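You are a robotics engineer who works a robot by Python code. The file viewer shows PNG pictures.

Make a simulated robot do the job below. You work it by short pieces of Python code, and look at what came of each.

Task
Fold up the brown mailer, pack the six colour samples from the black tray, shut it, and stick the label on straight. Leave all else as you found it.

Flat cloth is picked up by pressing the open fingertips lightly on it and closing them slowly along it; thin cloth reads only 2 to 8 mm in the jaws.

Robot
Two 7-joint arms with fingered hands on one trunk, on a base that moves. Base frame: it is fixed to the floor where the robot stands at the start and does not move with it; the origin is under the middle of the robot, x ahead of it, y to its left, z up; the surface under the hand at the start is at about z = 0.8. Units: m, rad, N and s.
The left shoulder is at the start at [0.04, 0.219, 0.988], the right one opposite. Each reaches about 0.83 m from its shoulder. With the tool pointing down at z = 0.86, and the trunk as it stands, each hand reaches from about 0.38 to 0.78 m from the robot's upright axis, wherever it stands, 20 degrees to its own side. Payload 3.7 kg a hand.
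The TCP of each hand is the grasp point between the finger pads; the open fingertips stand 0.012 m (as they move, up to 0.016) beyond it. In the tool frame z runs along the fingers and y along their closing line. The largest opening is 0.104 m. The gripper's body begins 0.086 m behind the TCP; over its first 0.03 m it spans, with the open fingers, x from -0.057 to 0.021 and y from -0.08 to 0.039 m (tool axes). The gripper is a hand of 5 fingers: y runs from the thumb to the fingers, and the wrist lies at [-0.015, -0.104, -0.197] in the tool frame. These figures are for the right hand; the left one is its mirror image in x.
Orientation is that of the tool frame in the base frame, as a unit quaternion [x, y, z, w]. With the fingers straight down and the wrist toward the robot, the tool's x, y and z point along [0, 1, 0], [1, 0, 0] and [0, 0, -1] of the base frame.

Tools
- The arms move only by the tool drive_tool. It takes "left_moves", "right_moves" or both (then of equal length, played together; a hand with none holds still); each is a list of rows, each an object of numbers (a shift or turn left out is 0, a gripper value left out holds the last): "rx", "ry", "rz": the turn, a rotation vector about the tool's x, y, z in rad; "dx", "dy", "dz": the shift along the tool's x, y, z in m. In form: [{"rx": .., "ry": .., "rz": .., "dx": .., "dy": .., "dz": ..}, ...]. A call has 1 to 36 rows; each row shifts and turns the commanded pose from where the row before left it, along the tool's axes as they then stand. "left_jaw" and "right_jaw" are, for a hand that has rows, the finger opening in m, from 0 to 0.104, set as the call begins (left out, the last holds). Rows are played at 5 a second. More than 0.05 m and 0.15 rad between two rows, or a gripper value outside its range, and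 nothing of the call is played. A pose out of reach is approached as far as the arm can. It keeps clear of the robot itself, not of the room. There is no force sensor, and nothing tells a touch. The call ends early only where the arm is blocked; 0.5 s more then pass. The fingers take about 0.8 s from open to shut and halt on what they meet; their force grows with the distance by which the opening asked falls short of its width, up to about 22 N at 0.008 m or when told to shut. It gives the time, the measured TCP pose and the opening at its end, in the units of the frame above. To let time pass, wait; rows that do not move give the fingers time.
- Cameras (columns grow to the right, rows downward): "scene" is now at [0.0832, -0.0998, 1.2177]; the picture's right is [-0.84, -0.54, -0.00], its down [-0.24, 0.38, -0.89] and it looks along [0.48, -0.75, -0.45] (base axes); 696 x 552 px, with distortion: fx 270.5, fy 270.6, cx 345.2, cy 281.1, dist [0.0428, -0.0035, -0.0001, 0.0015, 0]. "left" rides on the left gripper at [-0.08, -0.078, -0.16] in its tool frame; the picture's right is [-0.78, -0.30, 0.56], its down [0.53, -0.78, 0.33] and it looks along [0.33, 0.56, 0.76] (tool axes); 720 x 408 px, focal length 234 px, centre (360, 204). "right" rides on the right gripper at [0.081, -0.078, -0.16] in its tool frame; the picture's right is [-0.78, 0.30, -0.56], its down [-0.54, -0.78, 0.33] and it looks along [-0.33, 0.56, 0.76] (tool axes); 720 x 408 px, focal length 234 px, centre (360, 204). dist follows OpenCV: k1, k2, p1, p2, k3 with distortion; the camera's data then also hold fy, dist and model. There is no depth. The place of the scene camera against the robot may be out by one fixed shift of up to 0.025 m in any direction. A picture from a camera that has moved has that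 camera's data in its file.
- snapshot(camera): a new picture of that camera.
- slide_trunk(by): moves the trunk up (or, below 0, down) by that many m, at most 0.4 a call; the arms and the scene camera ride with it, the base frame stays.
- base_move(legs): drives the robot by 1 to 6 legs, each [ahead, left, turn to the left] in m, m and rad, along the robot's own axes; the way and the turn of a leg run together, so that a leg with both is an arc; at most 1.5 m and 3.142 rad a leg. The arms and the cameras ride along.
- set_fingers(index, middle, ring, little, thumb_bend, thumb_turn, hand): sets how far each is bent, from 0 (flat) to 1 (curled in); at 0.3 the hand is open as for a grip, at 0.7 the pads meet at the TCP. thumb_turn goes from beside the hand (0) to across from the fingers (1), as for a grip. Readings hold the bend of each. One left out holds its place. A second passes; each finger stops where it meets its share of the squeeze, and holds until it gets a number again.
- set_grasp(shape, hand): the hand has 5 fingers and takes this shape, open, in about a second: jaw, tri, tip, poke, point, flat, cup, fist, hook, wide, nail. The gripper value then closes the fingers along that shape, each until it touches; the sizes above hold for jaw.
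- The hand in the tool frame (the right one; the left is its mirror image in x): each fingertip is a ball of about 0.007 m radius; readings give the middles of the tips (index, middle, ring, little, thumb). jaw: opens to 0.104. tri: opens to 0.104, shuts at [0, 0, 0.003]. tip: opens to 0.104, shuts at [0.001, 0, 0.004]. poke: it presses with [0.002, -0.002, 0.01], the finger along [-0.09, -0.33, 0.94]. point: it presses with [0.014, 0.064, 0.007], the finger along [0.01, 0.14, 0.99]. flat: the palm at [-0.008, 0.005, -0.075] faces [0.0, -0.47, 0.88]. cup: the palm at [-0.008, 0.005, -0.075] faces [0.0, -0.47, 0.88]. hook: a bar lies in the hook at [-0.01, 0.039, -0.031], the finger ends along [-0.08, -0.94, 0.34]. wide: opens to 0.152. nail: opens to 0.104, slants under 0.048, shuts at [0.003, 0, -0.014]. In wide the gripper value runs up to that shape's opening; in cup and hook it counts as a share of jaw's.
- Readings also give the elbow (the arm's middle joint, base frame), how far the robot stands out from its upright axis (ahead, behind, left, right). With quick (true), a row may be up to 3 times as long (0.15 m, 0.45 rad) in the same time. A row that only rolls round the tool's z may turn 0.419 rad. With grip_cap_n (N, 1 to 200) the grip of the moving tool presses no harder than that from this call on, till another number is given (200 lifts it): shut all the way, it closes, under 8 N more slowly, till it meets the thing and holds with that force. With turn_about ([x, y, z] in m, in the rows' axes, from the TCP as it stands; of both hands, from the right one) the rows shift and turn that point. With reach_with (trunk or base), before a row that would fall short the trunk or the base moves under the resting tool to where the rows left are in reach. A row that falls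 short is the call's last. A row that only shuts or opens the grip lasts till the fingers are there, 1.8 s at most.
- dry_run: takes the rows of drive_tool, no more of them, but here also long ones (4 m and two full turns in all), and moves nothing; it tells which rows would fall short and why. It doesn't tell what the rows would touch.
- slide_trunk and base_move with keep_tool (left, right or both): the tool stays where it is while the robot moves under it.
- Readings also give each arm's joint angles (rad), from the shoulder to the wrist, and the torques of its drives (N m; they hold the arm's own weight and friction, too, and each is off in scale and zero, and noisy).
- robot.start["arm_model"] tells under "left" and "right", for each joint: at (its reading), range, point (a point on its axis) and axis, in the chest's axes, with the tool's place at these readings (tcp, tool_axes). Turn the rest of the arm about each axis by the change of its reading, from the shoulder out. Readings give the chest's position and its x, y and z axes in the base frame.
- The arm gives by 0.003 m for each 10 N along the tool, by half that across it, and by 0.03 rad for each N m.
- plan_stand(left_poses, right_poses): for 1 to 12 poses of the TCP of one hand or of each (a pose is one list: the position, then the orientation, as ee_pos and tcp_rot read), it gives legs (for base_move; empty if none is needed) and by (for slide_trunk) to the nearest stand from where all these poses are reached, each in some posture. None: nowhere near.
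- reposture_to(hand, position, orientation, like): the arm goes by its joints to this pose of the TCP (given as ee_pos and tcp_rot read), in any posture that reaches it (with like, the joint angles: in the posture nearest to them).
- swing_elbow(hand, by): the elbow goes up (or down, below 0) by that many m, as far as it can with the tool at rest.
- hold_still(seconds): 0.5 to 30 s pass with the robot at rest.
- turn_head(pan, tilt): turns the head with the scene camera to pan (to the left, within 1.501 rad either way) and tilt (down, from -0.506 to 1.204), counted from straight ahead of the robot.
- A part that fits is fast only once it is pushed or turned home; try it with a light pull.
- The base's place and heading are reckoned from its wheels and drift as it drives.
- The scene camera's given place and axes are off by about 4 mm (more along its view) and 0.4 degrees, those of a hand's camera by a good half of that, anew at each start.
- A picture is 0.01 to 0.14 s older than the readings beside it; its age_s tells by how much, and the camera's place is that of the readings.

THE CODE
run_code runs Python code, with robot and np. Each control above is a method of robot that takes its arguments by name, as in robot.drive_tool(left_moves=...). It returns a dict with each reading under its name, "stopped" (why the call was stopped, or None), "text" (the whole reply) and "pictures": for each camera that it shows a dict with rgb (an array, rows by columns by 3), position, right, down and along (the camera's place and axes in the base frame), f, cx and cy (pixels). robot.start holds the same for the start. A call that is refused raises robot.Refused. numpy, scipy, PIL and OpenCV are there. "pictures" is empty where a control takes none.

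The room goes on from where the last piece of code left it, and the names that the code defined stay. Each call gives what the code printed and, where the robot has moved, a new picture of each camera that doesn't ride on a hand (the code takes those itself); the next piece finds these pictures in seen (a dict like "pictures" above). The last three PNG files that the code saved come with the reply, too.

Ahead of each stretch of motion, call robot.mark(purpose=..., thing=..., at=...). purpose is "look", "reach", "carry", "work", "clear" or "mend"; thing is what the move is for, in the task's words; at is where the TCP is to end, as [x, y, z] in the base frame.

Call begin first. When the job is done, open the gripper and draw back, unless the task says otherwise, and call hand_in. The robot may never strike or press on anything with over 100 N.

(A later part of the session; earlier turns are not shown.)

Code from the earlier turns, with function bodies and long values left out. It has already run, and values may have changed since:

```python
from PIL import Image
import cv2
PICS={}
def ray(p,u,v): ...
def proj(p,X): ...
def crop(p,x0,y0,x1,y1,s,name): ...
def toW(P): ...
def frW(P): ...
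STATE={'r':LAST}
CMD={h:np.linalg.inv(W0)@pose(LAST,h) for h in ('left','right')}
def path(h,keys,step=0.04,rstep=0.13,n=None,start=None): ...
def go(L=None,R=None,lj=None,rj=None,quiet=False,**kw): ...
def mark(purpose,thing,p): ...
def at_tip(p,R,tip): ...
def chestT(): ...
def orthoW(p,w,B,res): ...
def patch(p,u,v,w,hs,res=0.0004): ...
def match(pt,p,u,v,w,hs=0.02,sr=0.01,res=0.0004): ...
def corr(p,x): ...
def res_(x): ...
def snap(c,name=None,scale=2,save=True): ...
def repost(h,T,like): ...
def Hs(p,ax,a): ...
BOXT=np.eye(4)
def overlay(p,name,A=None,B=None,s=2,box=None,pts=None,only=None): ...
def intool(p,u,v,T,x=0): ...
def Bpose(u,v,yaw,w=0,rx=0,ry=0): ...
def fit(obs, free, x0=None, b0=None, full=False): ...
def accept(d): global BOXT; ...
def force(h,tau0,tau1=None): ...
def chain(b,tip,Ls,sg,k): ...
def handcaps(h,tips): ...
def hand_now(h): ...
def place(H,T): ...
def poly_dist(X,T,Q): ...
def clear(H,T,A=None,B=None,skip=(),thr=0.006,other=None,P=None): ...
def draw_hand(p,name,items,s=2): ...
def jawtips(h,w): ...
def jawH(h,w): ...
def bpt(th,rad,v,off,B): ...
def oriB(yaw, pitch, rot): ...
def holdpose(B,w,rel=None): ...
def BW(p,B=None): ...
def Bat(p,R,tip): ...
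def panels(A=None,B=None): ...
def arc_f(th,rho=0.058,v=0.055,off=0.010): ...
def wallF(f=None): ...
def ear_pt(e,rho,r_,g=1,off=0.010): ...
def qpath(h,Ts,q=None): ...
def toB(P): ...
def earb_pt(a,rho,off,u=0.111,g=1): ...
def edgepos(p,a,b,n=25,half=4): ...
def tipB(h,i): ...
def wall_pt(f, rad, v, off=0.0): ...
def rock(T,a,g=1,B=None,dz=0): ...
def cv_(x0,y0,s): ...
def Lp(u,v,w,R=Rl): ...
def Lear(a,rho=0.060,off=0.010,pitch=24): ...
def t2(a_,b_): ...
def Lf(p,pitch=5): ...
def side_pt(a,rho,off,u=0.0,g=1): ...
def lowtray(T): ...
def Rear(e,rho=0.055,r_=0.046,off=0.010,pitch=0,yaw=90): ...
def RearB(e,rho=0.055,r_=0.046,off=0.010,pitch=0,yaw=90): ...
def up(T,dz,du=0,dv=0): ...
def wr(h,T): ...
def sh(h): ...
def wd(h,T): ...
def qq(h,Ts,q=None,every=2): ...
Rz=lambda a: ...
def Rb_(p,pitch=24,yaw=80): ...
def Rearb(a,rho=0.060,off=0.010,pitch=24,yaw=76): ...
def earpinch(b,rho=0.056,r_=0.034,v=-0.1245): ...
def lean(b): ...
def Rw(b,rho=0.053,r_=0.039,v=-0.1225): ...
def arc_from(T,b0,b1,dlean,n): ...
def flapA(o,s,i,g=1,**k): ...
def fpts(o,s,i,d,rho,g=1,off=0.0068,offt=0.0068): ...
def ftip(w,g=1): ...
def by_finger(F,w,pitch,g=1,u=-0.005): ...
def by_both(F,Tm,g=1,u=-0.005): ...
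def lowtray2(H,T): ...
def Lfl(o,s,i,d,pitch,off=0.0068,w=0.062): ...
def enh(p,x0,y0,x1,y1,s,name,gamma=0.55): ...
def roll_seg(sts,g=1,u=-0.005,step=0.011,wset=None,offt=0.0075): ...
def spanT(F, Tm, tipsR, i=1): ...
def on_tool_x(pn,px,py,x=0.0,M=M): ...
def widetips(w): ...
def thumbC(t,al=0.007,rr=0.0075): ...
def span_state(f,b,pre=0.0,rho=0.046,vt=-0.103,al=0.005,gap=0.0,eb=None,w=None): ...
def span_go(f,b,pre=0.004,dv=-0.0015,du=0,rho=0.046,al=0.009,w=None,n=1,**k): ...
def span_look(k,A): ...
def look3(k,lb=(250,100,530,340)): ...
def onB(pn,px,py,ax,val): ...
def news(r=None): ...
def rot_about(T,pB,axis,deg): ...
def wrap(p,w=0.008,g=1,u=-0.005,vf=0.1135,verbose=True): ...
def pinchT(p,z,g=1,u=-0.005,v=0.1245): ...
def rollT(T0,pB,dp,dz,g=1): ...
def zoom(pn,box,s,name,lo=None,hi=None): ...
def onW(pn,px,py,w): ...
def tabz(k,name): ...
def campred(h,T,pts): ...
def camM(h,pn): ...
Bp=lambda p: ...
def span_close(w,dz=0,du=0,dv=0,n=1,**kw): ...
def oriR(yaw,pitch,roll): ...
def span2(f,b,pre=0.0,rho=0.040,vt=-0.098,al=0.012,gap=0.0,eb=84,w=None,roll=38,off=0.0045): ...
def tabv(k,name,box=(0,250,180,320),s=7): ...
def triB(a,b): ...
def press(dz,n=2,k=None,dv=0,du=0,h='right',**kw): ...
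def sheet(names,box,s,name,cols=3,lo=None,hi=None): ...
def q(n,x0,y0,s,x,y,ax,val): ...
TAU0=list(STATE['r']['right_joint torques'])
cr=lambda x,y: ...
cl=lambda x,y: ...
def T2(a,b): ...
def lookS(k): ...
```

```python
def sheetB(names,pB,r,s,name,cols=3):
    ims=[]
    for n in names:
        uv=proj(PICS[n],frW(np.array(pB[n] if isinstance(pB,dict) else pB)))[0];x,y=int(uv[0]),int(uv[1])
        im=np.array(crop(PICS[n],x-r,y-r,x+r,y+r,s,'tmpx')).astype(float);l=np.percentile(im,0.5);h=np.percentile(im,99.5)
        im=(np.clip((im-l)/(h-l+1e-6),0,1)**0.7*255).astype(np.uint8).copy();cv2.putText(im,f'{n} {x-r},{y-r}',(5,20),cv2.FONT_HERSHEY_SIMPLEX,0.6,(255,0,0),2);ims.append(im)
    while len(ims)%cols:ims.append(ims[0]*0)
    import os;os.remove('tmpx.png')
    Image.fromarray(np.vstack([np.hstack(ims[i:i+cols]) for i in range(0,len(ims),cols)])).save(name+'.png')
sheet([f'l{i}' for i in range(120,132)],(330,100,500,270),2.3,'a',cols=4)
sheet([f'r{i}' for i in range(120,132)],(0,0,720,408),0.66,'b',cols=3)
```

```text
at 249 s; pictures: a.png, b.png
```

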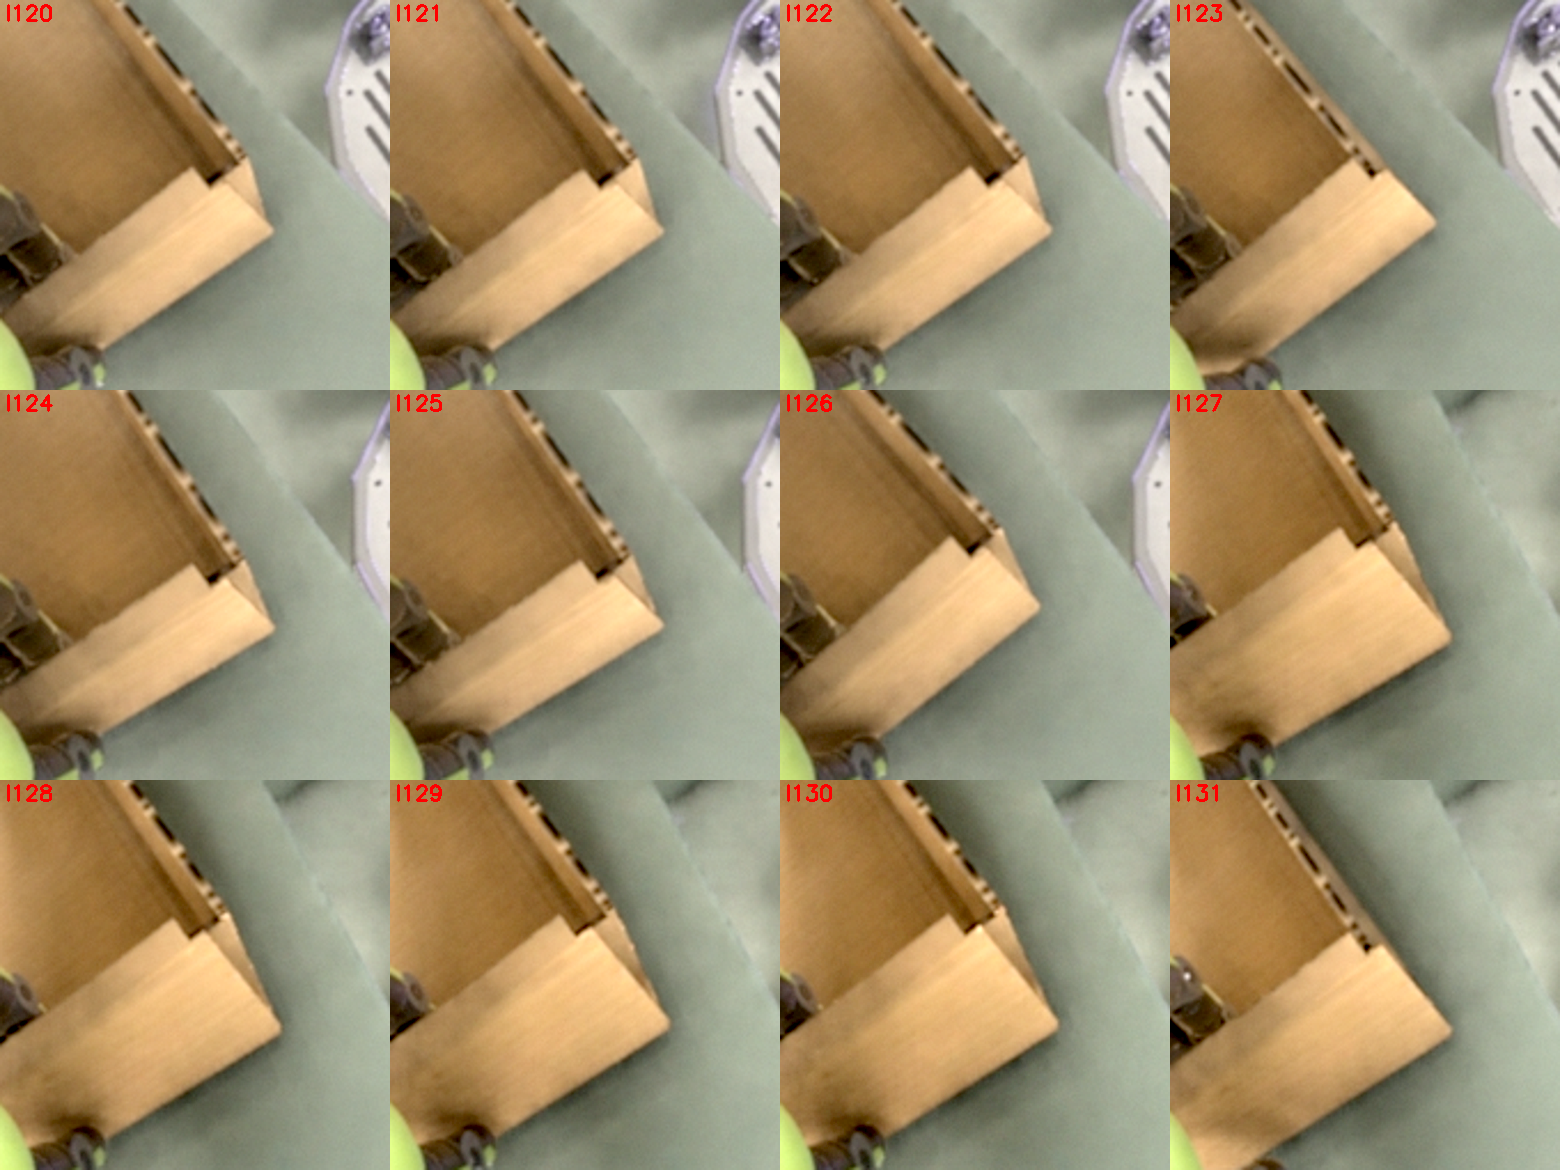

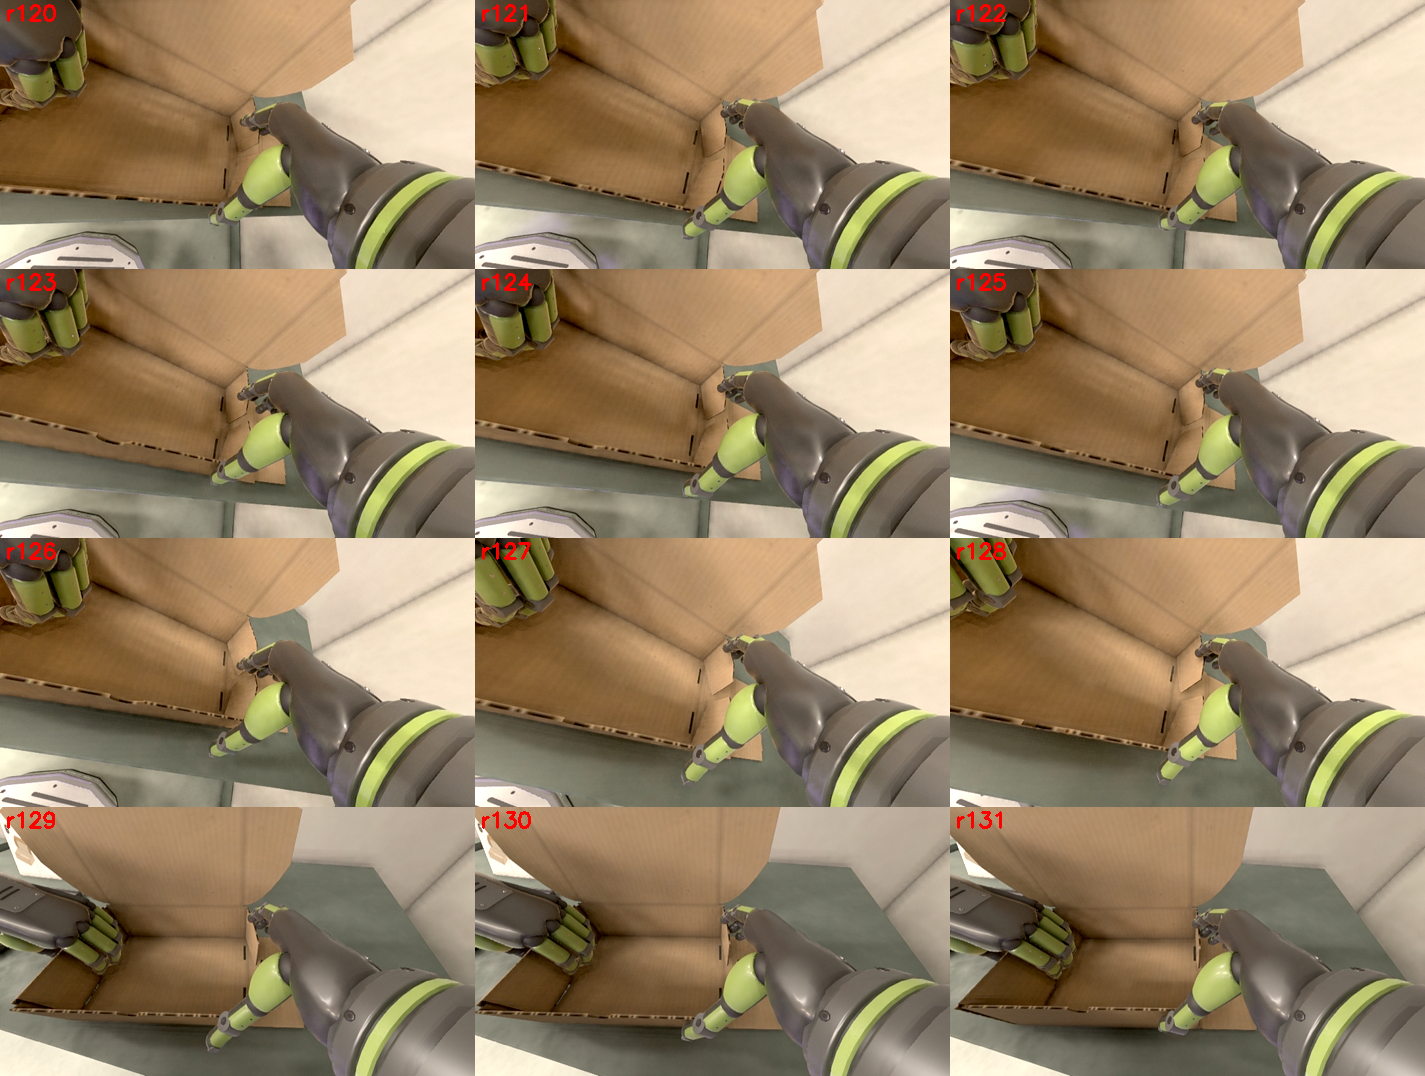

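```python
sheet(['r129','r130','r131'],(0,250,80,330),6.5,'a')
sheet(['l129','l130','l131'],(385,140,445,200),8.6,'b')
sheet(['r131','r132'],(0,180,220,340),3.6,'c',cols=2)
```

```text
at 249 s; pictures: a.png, b.png, c.png
```

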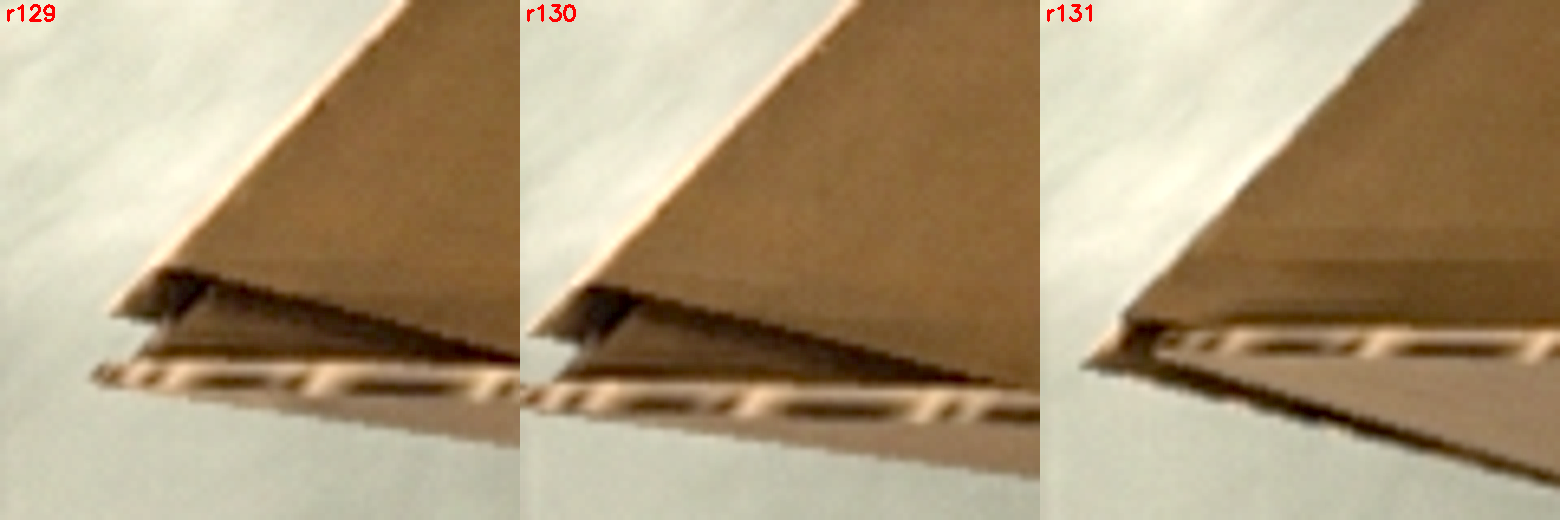

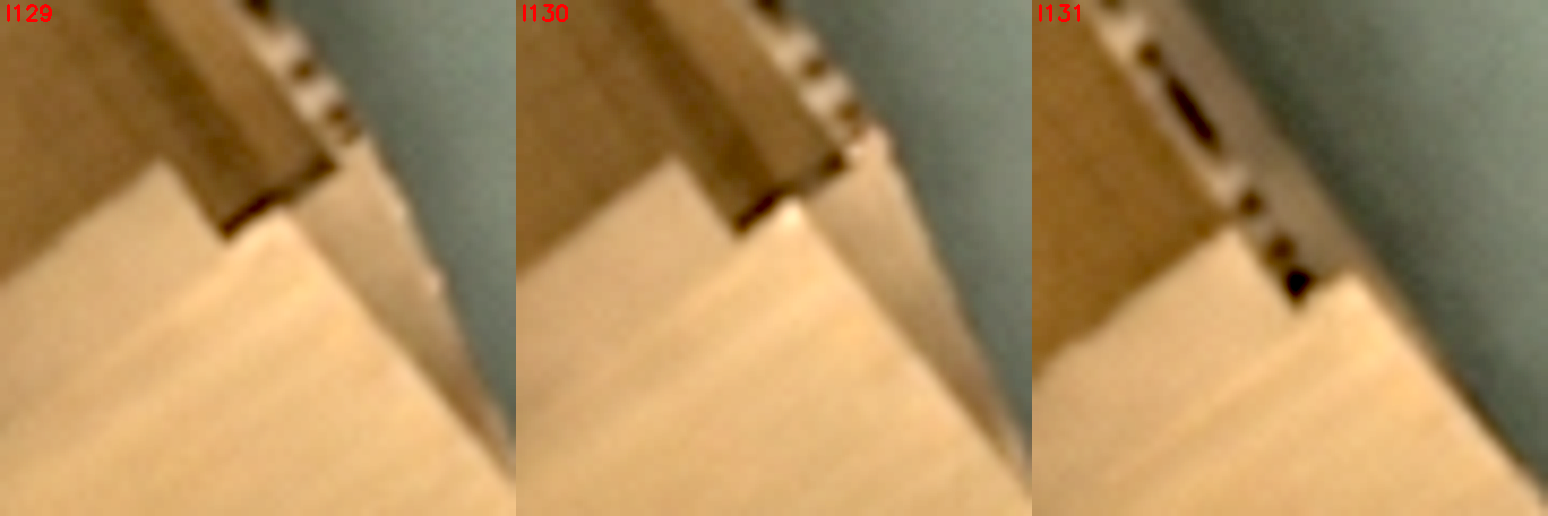

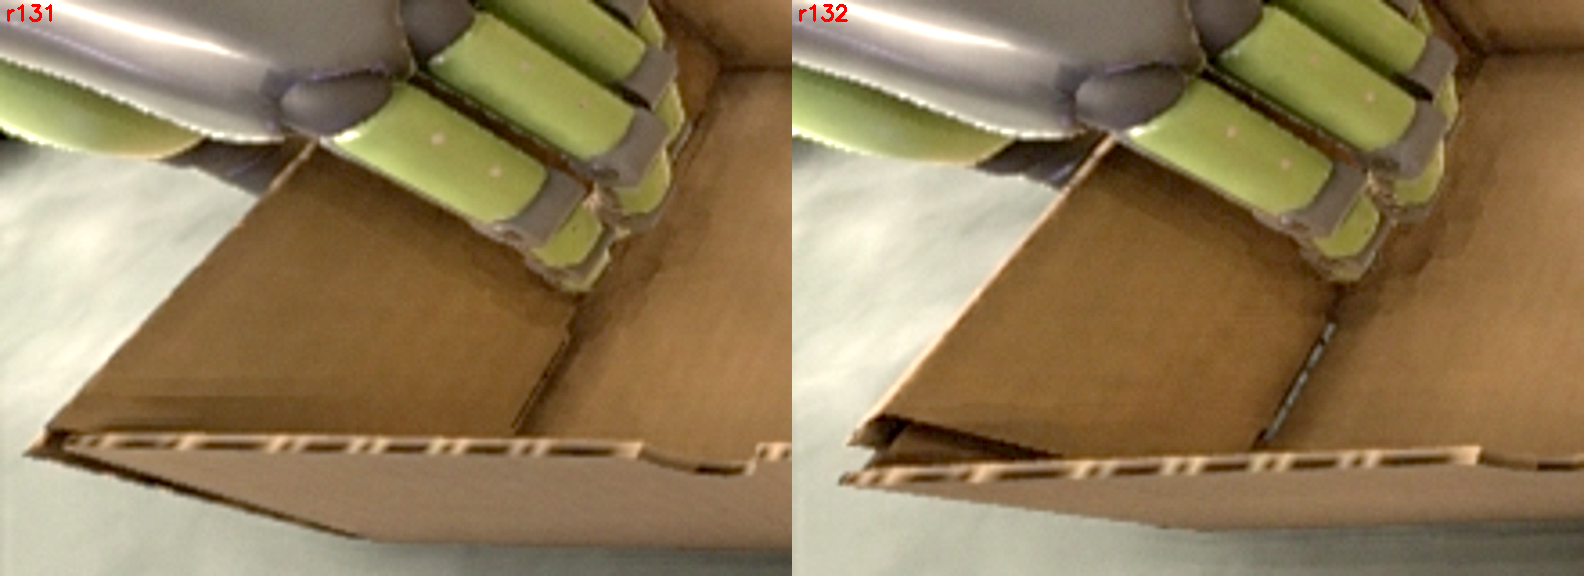

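```python
from scipy.ndimage import map_coordinates
def strip_tilt(n,x0,x1,y0,y1,show=False):
    g=PICS[n]['rgb'].astype(float).mean(2);xs=np.arange(x0,x1+1);ys=[]
    for x in xs:
        c=g[y0:y1+1,x];k=np.argmin(np.diff(c));w=np.clip(-np.diff(c),0,None)[max(k-2,0):k+3];ys.append(y0+0.5+np.sum(w*np.arange(max(k-2,0),max(k-2,0)+len(w)))/w.sum())
    s,b=np.polyfit(xs,ys,1)
    A=onB(n,(x0+0.25)*2,(s*x0+b+0.25)*2,0,-0.079);Bq=onB(n,(x1+0.25)*2,(s*x1+b+0.25)*2,0,-0.079)
    print(n,np.round(ys,2),'slope',round(s,3),'tilt',round(np.degrees(np.arctan2(Bq[2]-A[2],A[1]-Bq[1])),1))
strip_tilt('r141',329,334,262,269);strip_tilt('r142',338,343,260,267);strip_tilt('r143',338,343,260,267)
strip_tilt('r134',331,335,266,273);strip_tilt('r135',340,344,257,264);strip_tilt('r136',340,344,256,263)
sheet(['r141','r142','r143'],(320,250,360,290),13,'a')
```

```text
r141 [265.22 265.41 265.45 265.61 265.63 265.73] slope 0.095 tilt 35.6
r142 [262.62 262.77 262.72 262.81 262.75 262.95] slope 0.048 tilt 39.5
r143 [262.58 262.78 262.77 262.8  262.78 262.93] slope 0.049 tilt 38.1
r134 [269.09 269.52 269.69 269.77 269.87] slope 0.181 tilt 27.3
r135 [259.67 259.67 259.81 259.94 260.07] slope 0.107 tilt 33.5
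r136 [258.88 258.94 259.03 259.58 259.81] slope 0.251 tilt 20.8
at 249 s; pictures: a.png
```

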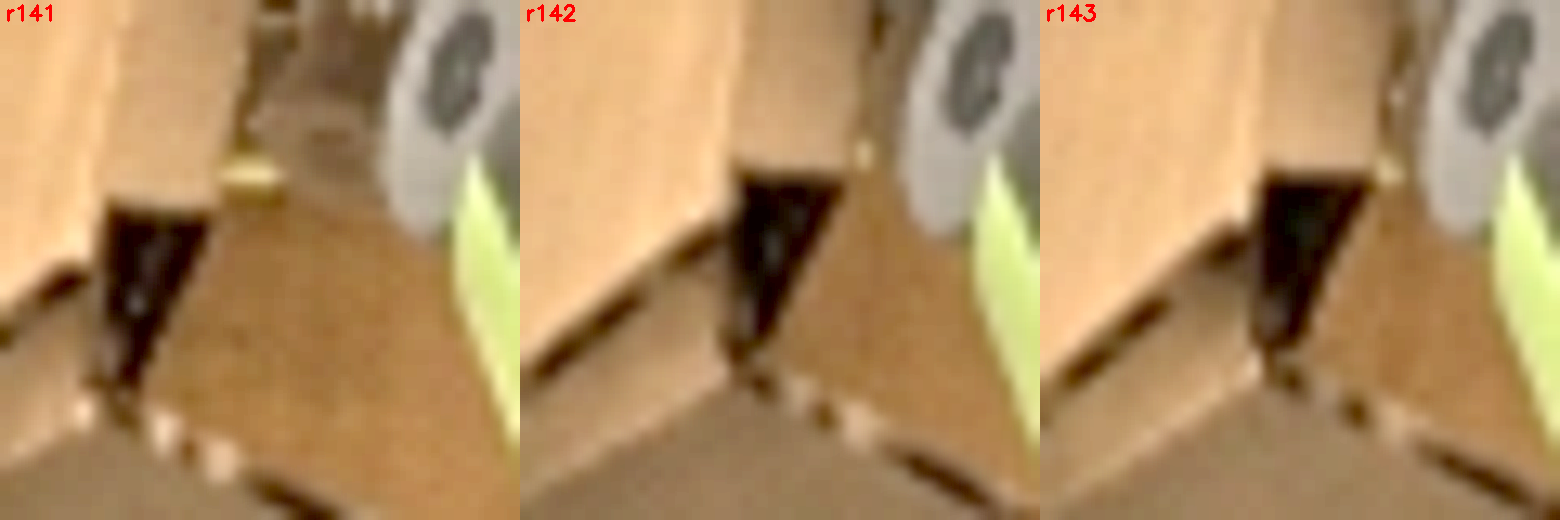

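```python
cr=lambda x,y:((300+x/8)*2,(200+y/8)*2);cl=lambda x,y:((340+(x-800)/6.6667)*2,(110+y/6.6667)*2)
print('ball',T2(('r143',cr(403,350)),('l143',cl(1030,542))))
print('inner corner',T2(('r143',cr(368,510)),('l143',cl(1262,432))))
print('strip outer',T2(('r143',cr(299,505)),('l143',cl(1313,492))))
print('outer top',T2(('r143',cr(288,530)),('l143',cl(1358,466))))
zoom('l143',(350,150,440,230),12,'a');zoom('r143',(325,220,375,280),16,'b')
```

```text
ball (array([-60.8, 122.6,  84.1]), array([-60.6, 119.9,  86.1]))
inner corner (array([-79.6, 122.4,  81.1]), array([-79.6, 121.8,  81.5]))
strip outer (array([-79.9, 128. ,  77.5]), array([-79.9, 126.8,  78.2]))
outer top (array([-83.8, 129. ,  78.1]), array([-83.7, 127.7,  78.8]))
at 249 s; pictures: a.png, b.png
```

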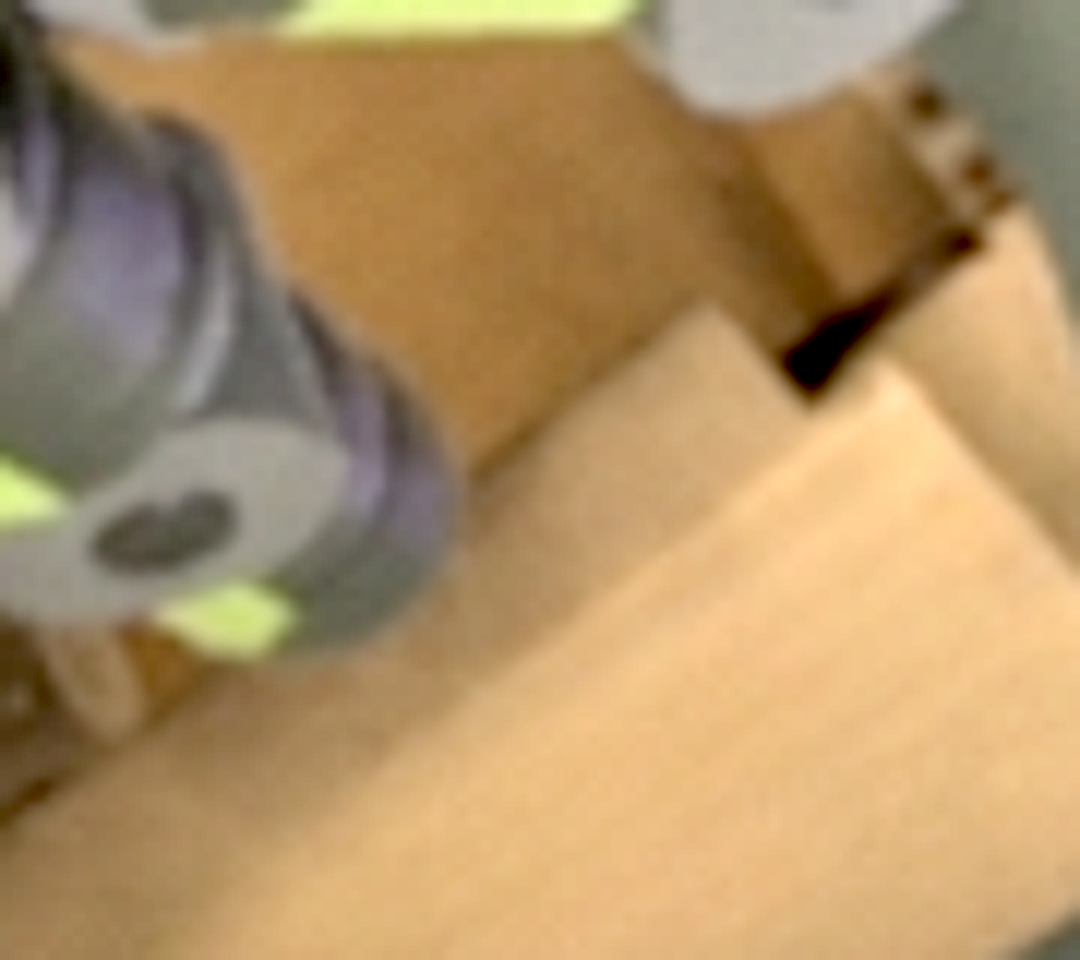

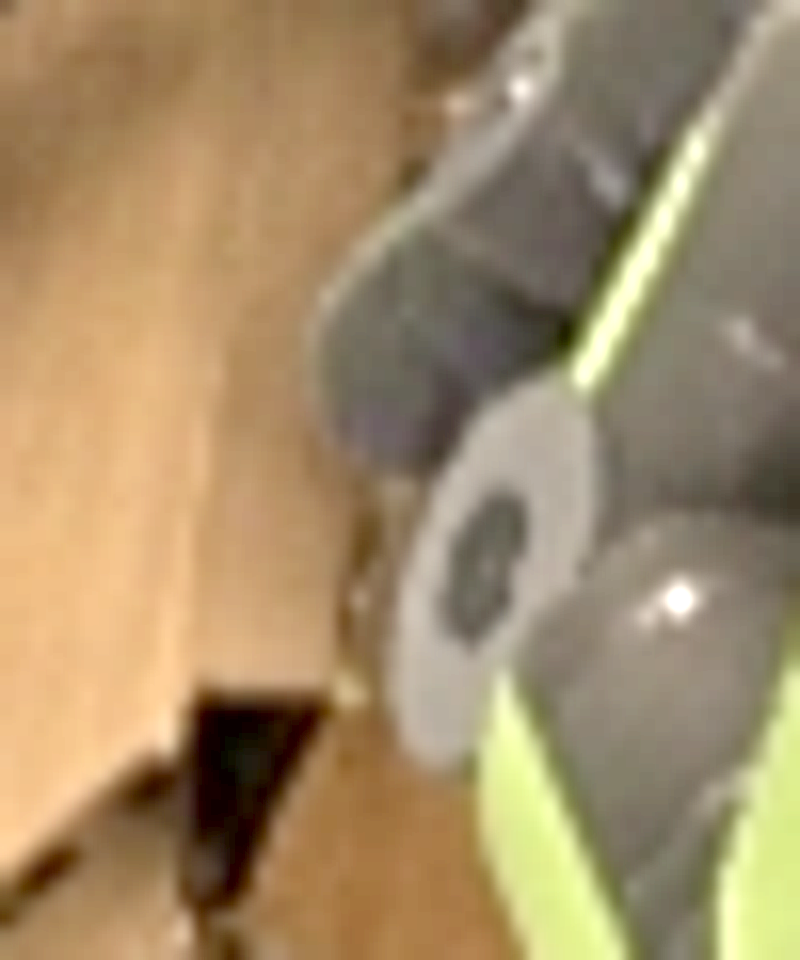

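```python
press(-0.007,n=3,dv=0.0)
lookS(144)
strip_tilt('r144',339,344,258,268)
```

```text
err [-1.8  1.1 21.4] tip [-62.8 121.8  85.6] tool [1.7 1.1 2.4] F [  4.2   3.2 -36.2]
left w 0.0272 [array([-18.5,  92.9,  18.2]), array([-2. , 93. , 17.5]), array([-10.9, 134. ,  20. ])]
r144 [261.05 261.21 261.31 261.56 261.66 261.68] slope 0.137 tilt 30.0
at 250 s; pictures: scene, c.png
```

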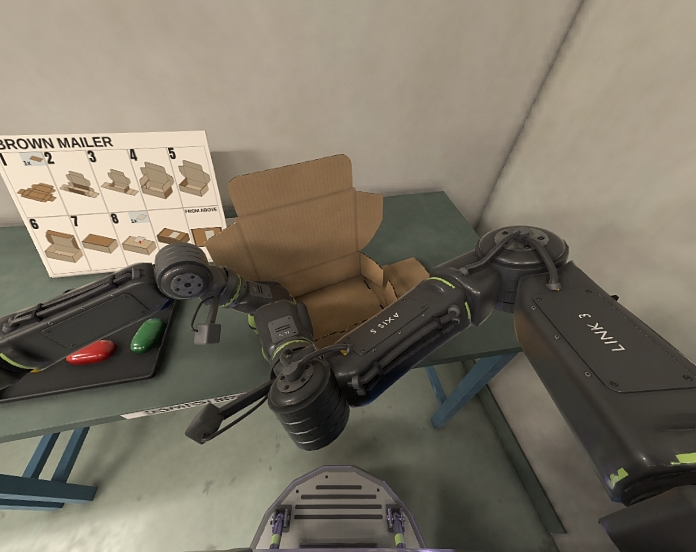

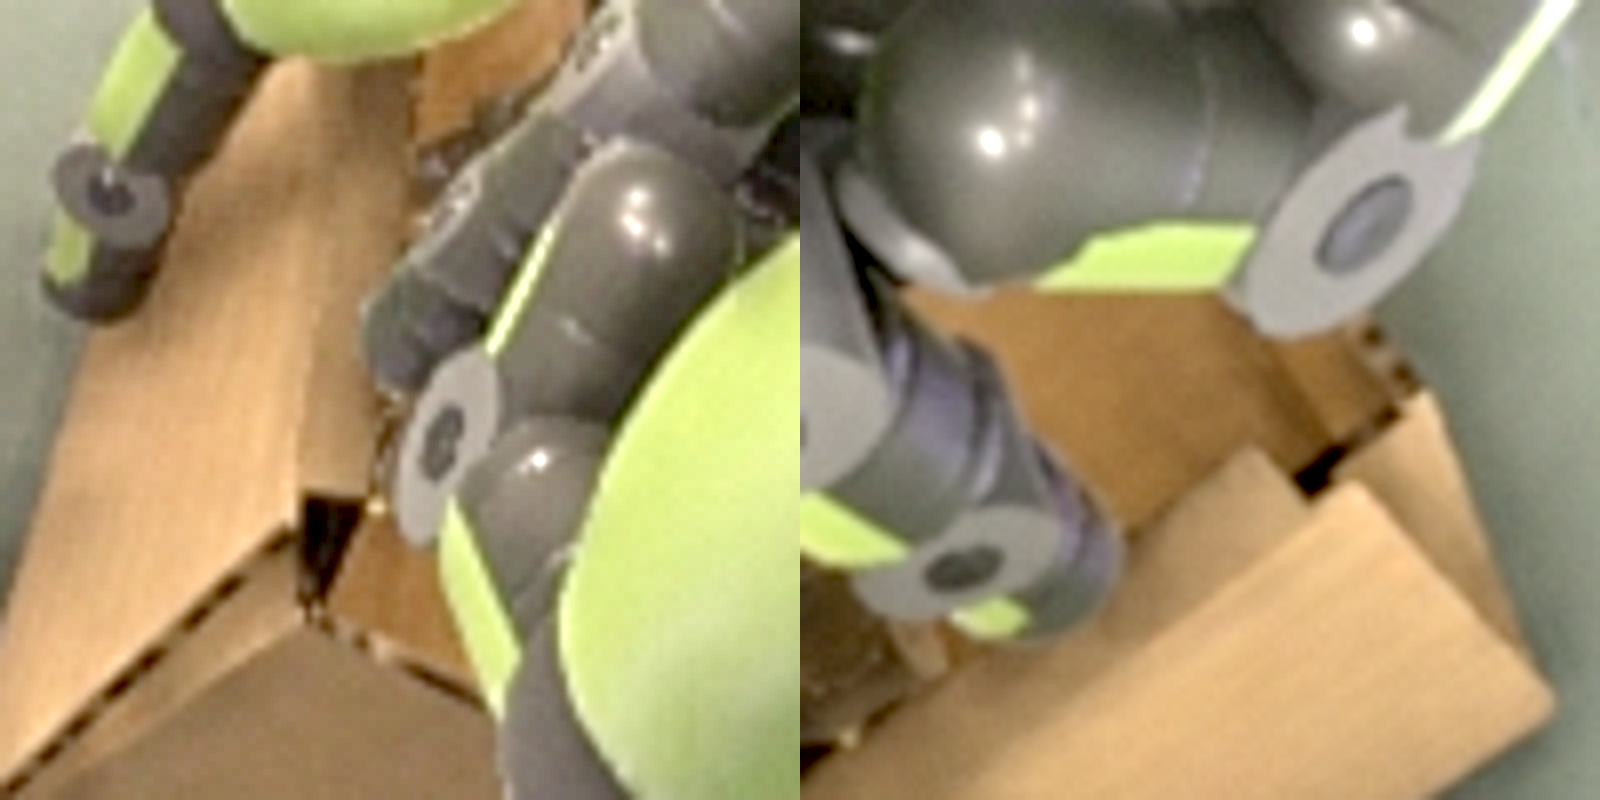

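```python
dv=BOXT[:3,:3]@[0,0.009,0]
T=up(CMD['left'],0,dv[0],dv[1])
mark('work','left inner wall of the mailer',T[:3,3])
go(L=path('left',[T],n=3)+[T,T],lj=0.0,grip_cap_n=200);news()
print('F',np.round(force('right',TAU0),1),np.round(tipB('right',0)*1e3,1))
lookS(145)
sheet(['r143','r144','r145'],(320,245,360,285),13,'d')
```

```text
left pos [-0.0231  0.1282  0.0181] err mm [-0.4 -0.8 -0.9] rot 0.009 w 0.019 q [ 0.9   0.91 -1.08  2.05  1.32 -1.1  -0.23] elb [-0.16  0.48  0.19]
   tips [[-25.7, 110.4, 12.8], [-8.0, 115.5, 14.2], [7.8, 119.1, 19.0], [22.3, 122.1, 29.3], [-25.1, 140.2, 18.3]]
F [  2.8   1.8 -34.8] [-62.2 122.8  82.2]
left w 0.019 [array([-19.1, 105.4,  14.3]), array([ -0.6, 105.6,  15.7]), array([-10.3, 134. ,  19.8])]
at 251 s; pictures: scene, c.png, d.png
```

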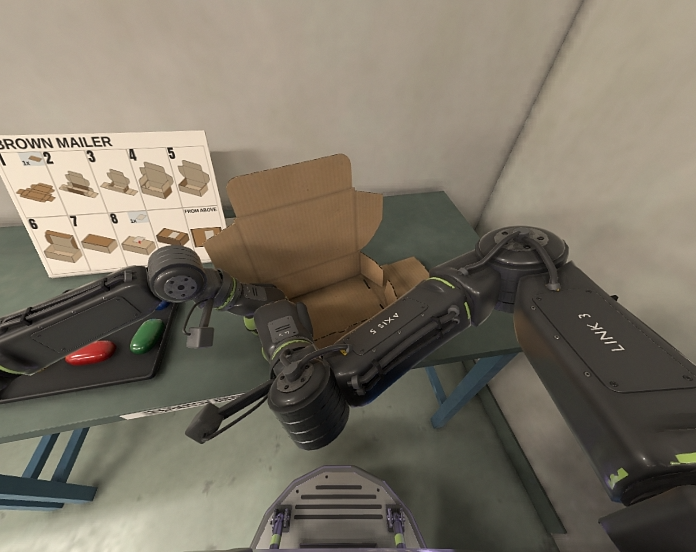

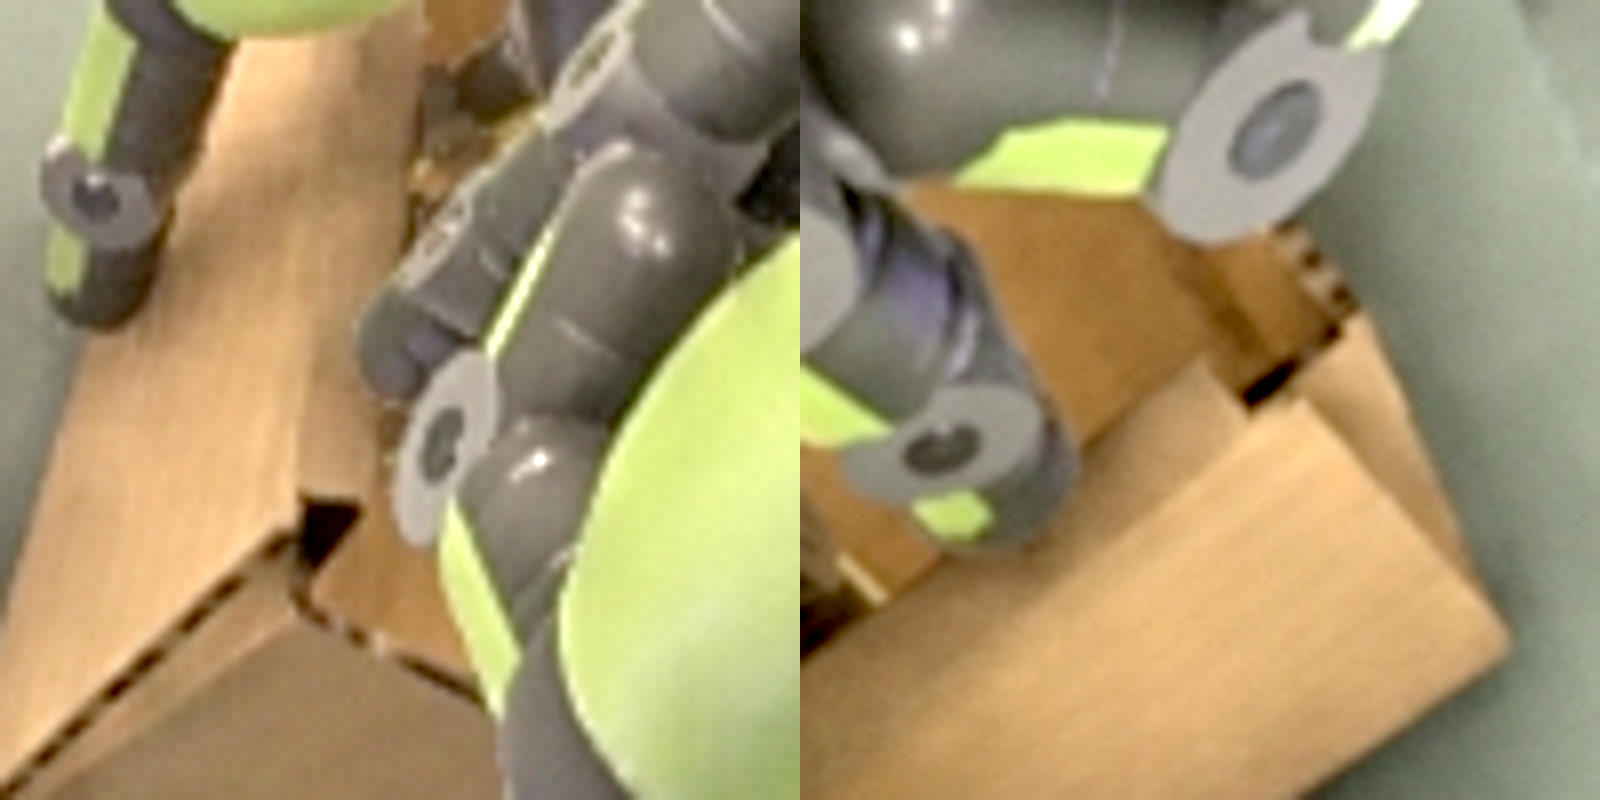

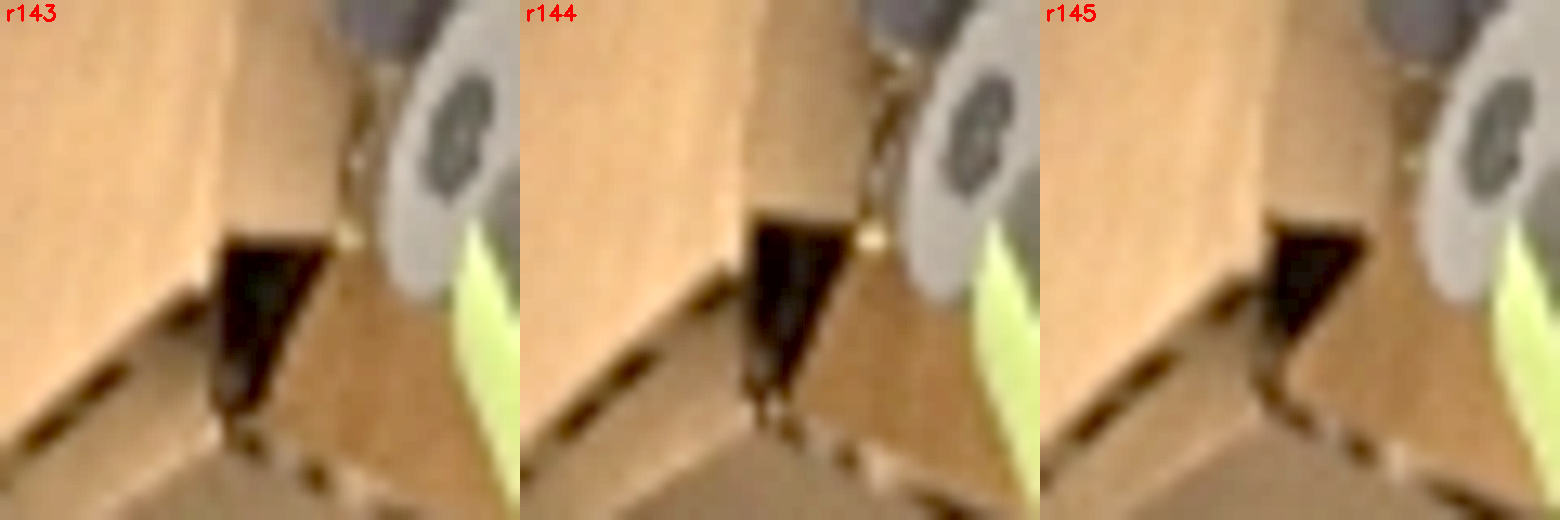

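```python
def lw():print('left w',STATE['r']['left_gripper_width'],[np.round(tipB('left',i)*1e3,1) for i in (0,1,2,4)])
press(0.005,n=3);lw()
lookS(146)
```

```text
err [ 0.6  1.1 15.8] tip [-62.3 122.4  85.1] tool [ 3.  -0.6  1.6] F [  2.7   2.2 -26.2]
left w 0.0177 [array([-18.5, 105.8,  14.9]), array([ -0.9, 105.8,  15.8]), array([ 15.2, 104.9,  20.5]), array([-10.6, 134.2,  19.9])]
left w 0.0177 [array([-18.5, 105.8,  14.9]), array([ -0.9, 105.8,  15.8]), array([-10.6, 134.2,  19.9])]
at 252 s; pictures: scene, c.png
```

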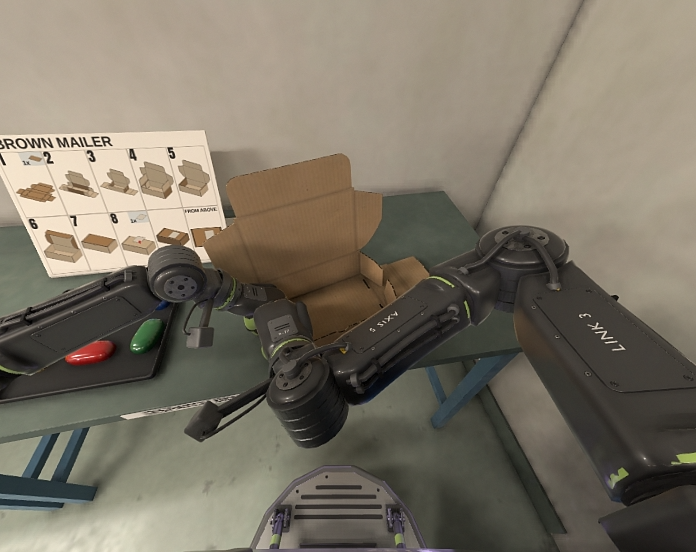

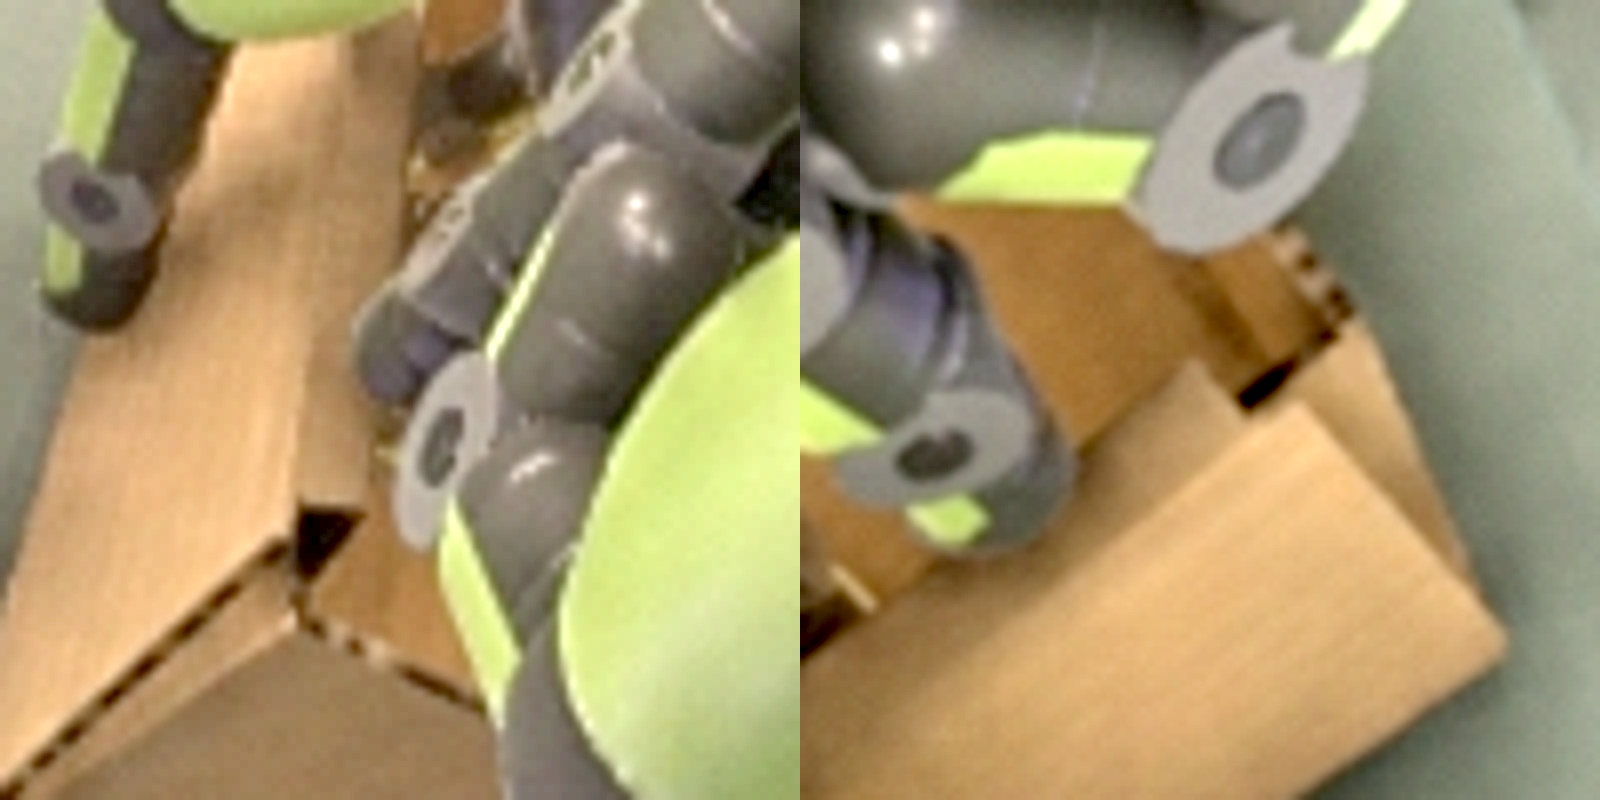

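```python
for i in range(3):
    press(0.0035,n=2);lw()
    if STATE['r']['left_gripper_width']<0.0135:break
lookS(147)
```

```text
err [ 0.8  1.  12.7] tip [-61.9 121.7  84.1] tool [ 2.5 -0.8  3. ] F [  0.6   1.2 -18.4]
left w 0.0181 [array([-18.7, 106.4,  16.2]), array([ -1.2, 106.4,  17.2]), array([ 15. , 105.6,  22. ]), array([-10.9, 134.8,  21.4])]
err [ 0.7 -0.8  8.8] tip [-62.5 120.   83.7] tool [ 2.5 -0.8  3. ] F [  3.1   2.2 -12.9]
left w 0.0163 [array([-15.8, 108.2,  15.7]), array([ -0.2, 107.7,  16.8]), array([ 16.5, 108.3,  20.4]), array([ -9.2, 135.8,  19. ])]
err [0.4 0.  5.8] tip [-60.2 121.2  85.9] tool [2.8 2.  2.3] F [ 1.2  0.9 -6.5]
left w 0.0162 [array([-15.7, 108. ,  15.7]), array([ -0.1, 107.6,  16.8]), array([ 16.3, 108.4,  21.3]), array([ -9.1, 135.7,  19. ])]
left w 0.0162 [array([-15.7, 108. ,  15.7]), array([ -0.1, 107.6,  16.8]), array([ -9.1, 135.7,  19. ])]
at 255 s; pictures: scene, c.png
```

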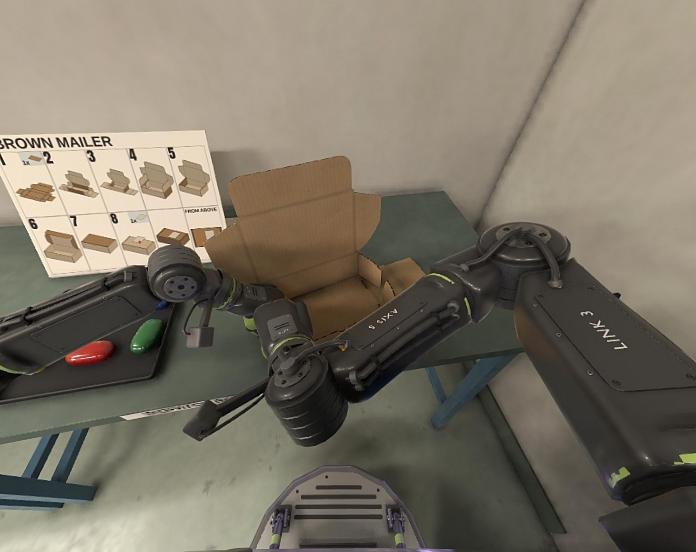

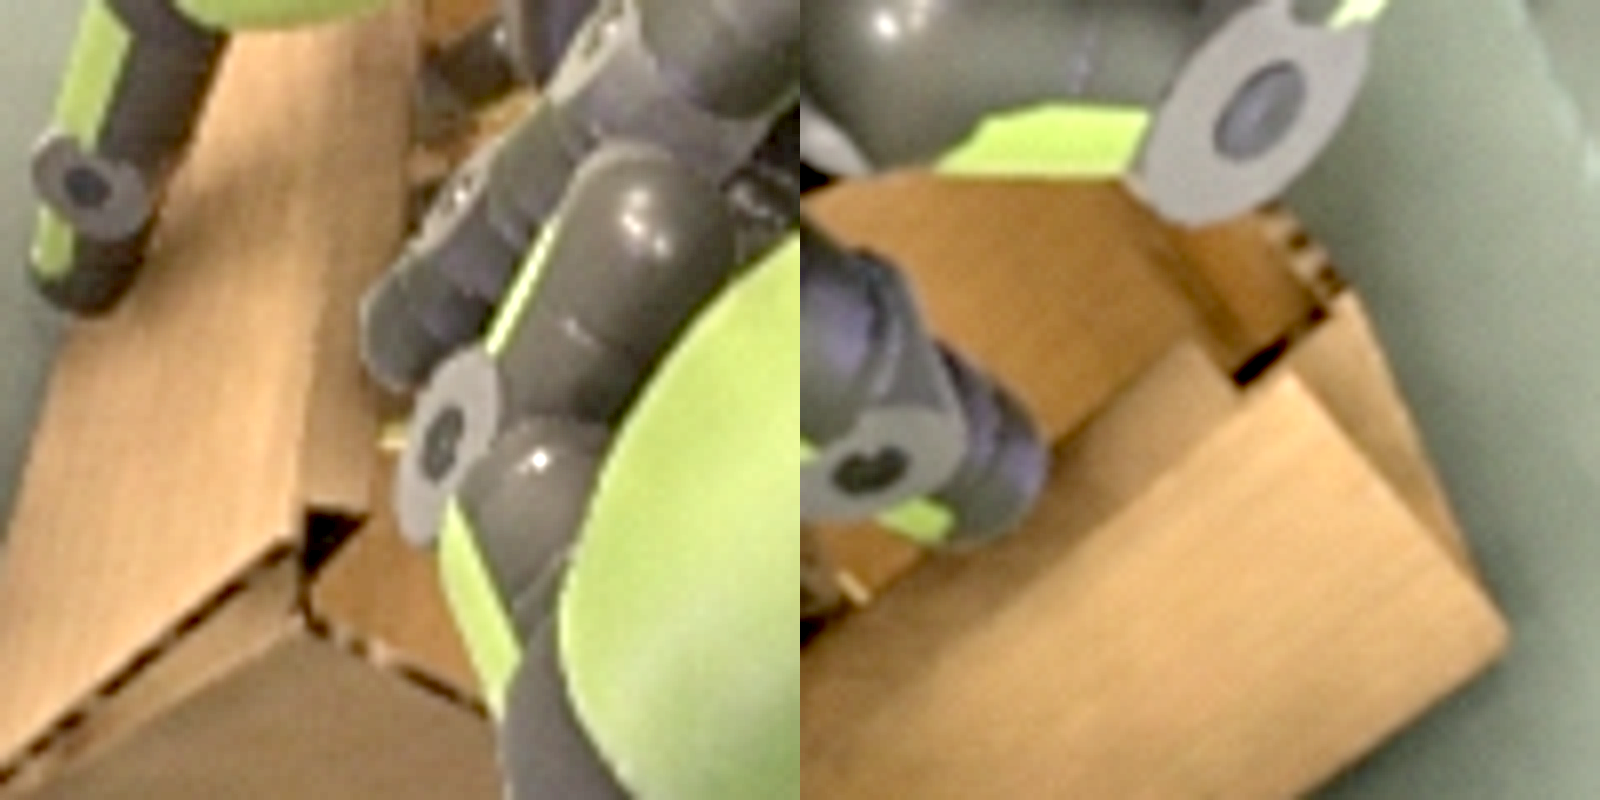

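```python
sheet(['r136','r145','r147'],(320,245,360,285),13,'a')
print(STATE['r']['left_bend'],STATE['r']['left_fingertips'],STATE['r']['left_joint torques'])
snap('scene','s147');snap('left','l147');snap('right','r147')
```

```text
[0.63, 0.65, 0.66, 0.67, 0.65, 1.0] [[-0.0046, 0.0159, 0.0042], [0.011, 0.0153, 0.0031], [0.0273, 0.0133, -0.0014], [0.0428, 0.0131, -0.0114], [0.0003, -0.0122, 0.0022]] [13.27, 1.18, 5.65, 5.17, 0.38, 0.96, 0.15]
at 255 s; pictures: s147.png, l147.png, r147.png
```

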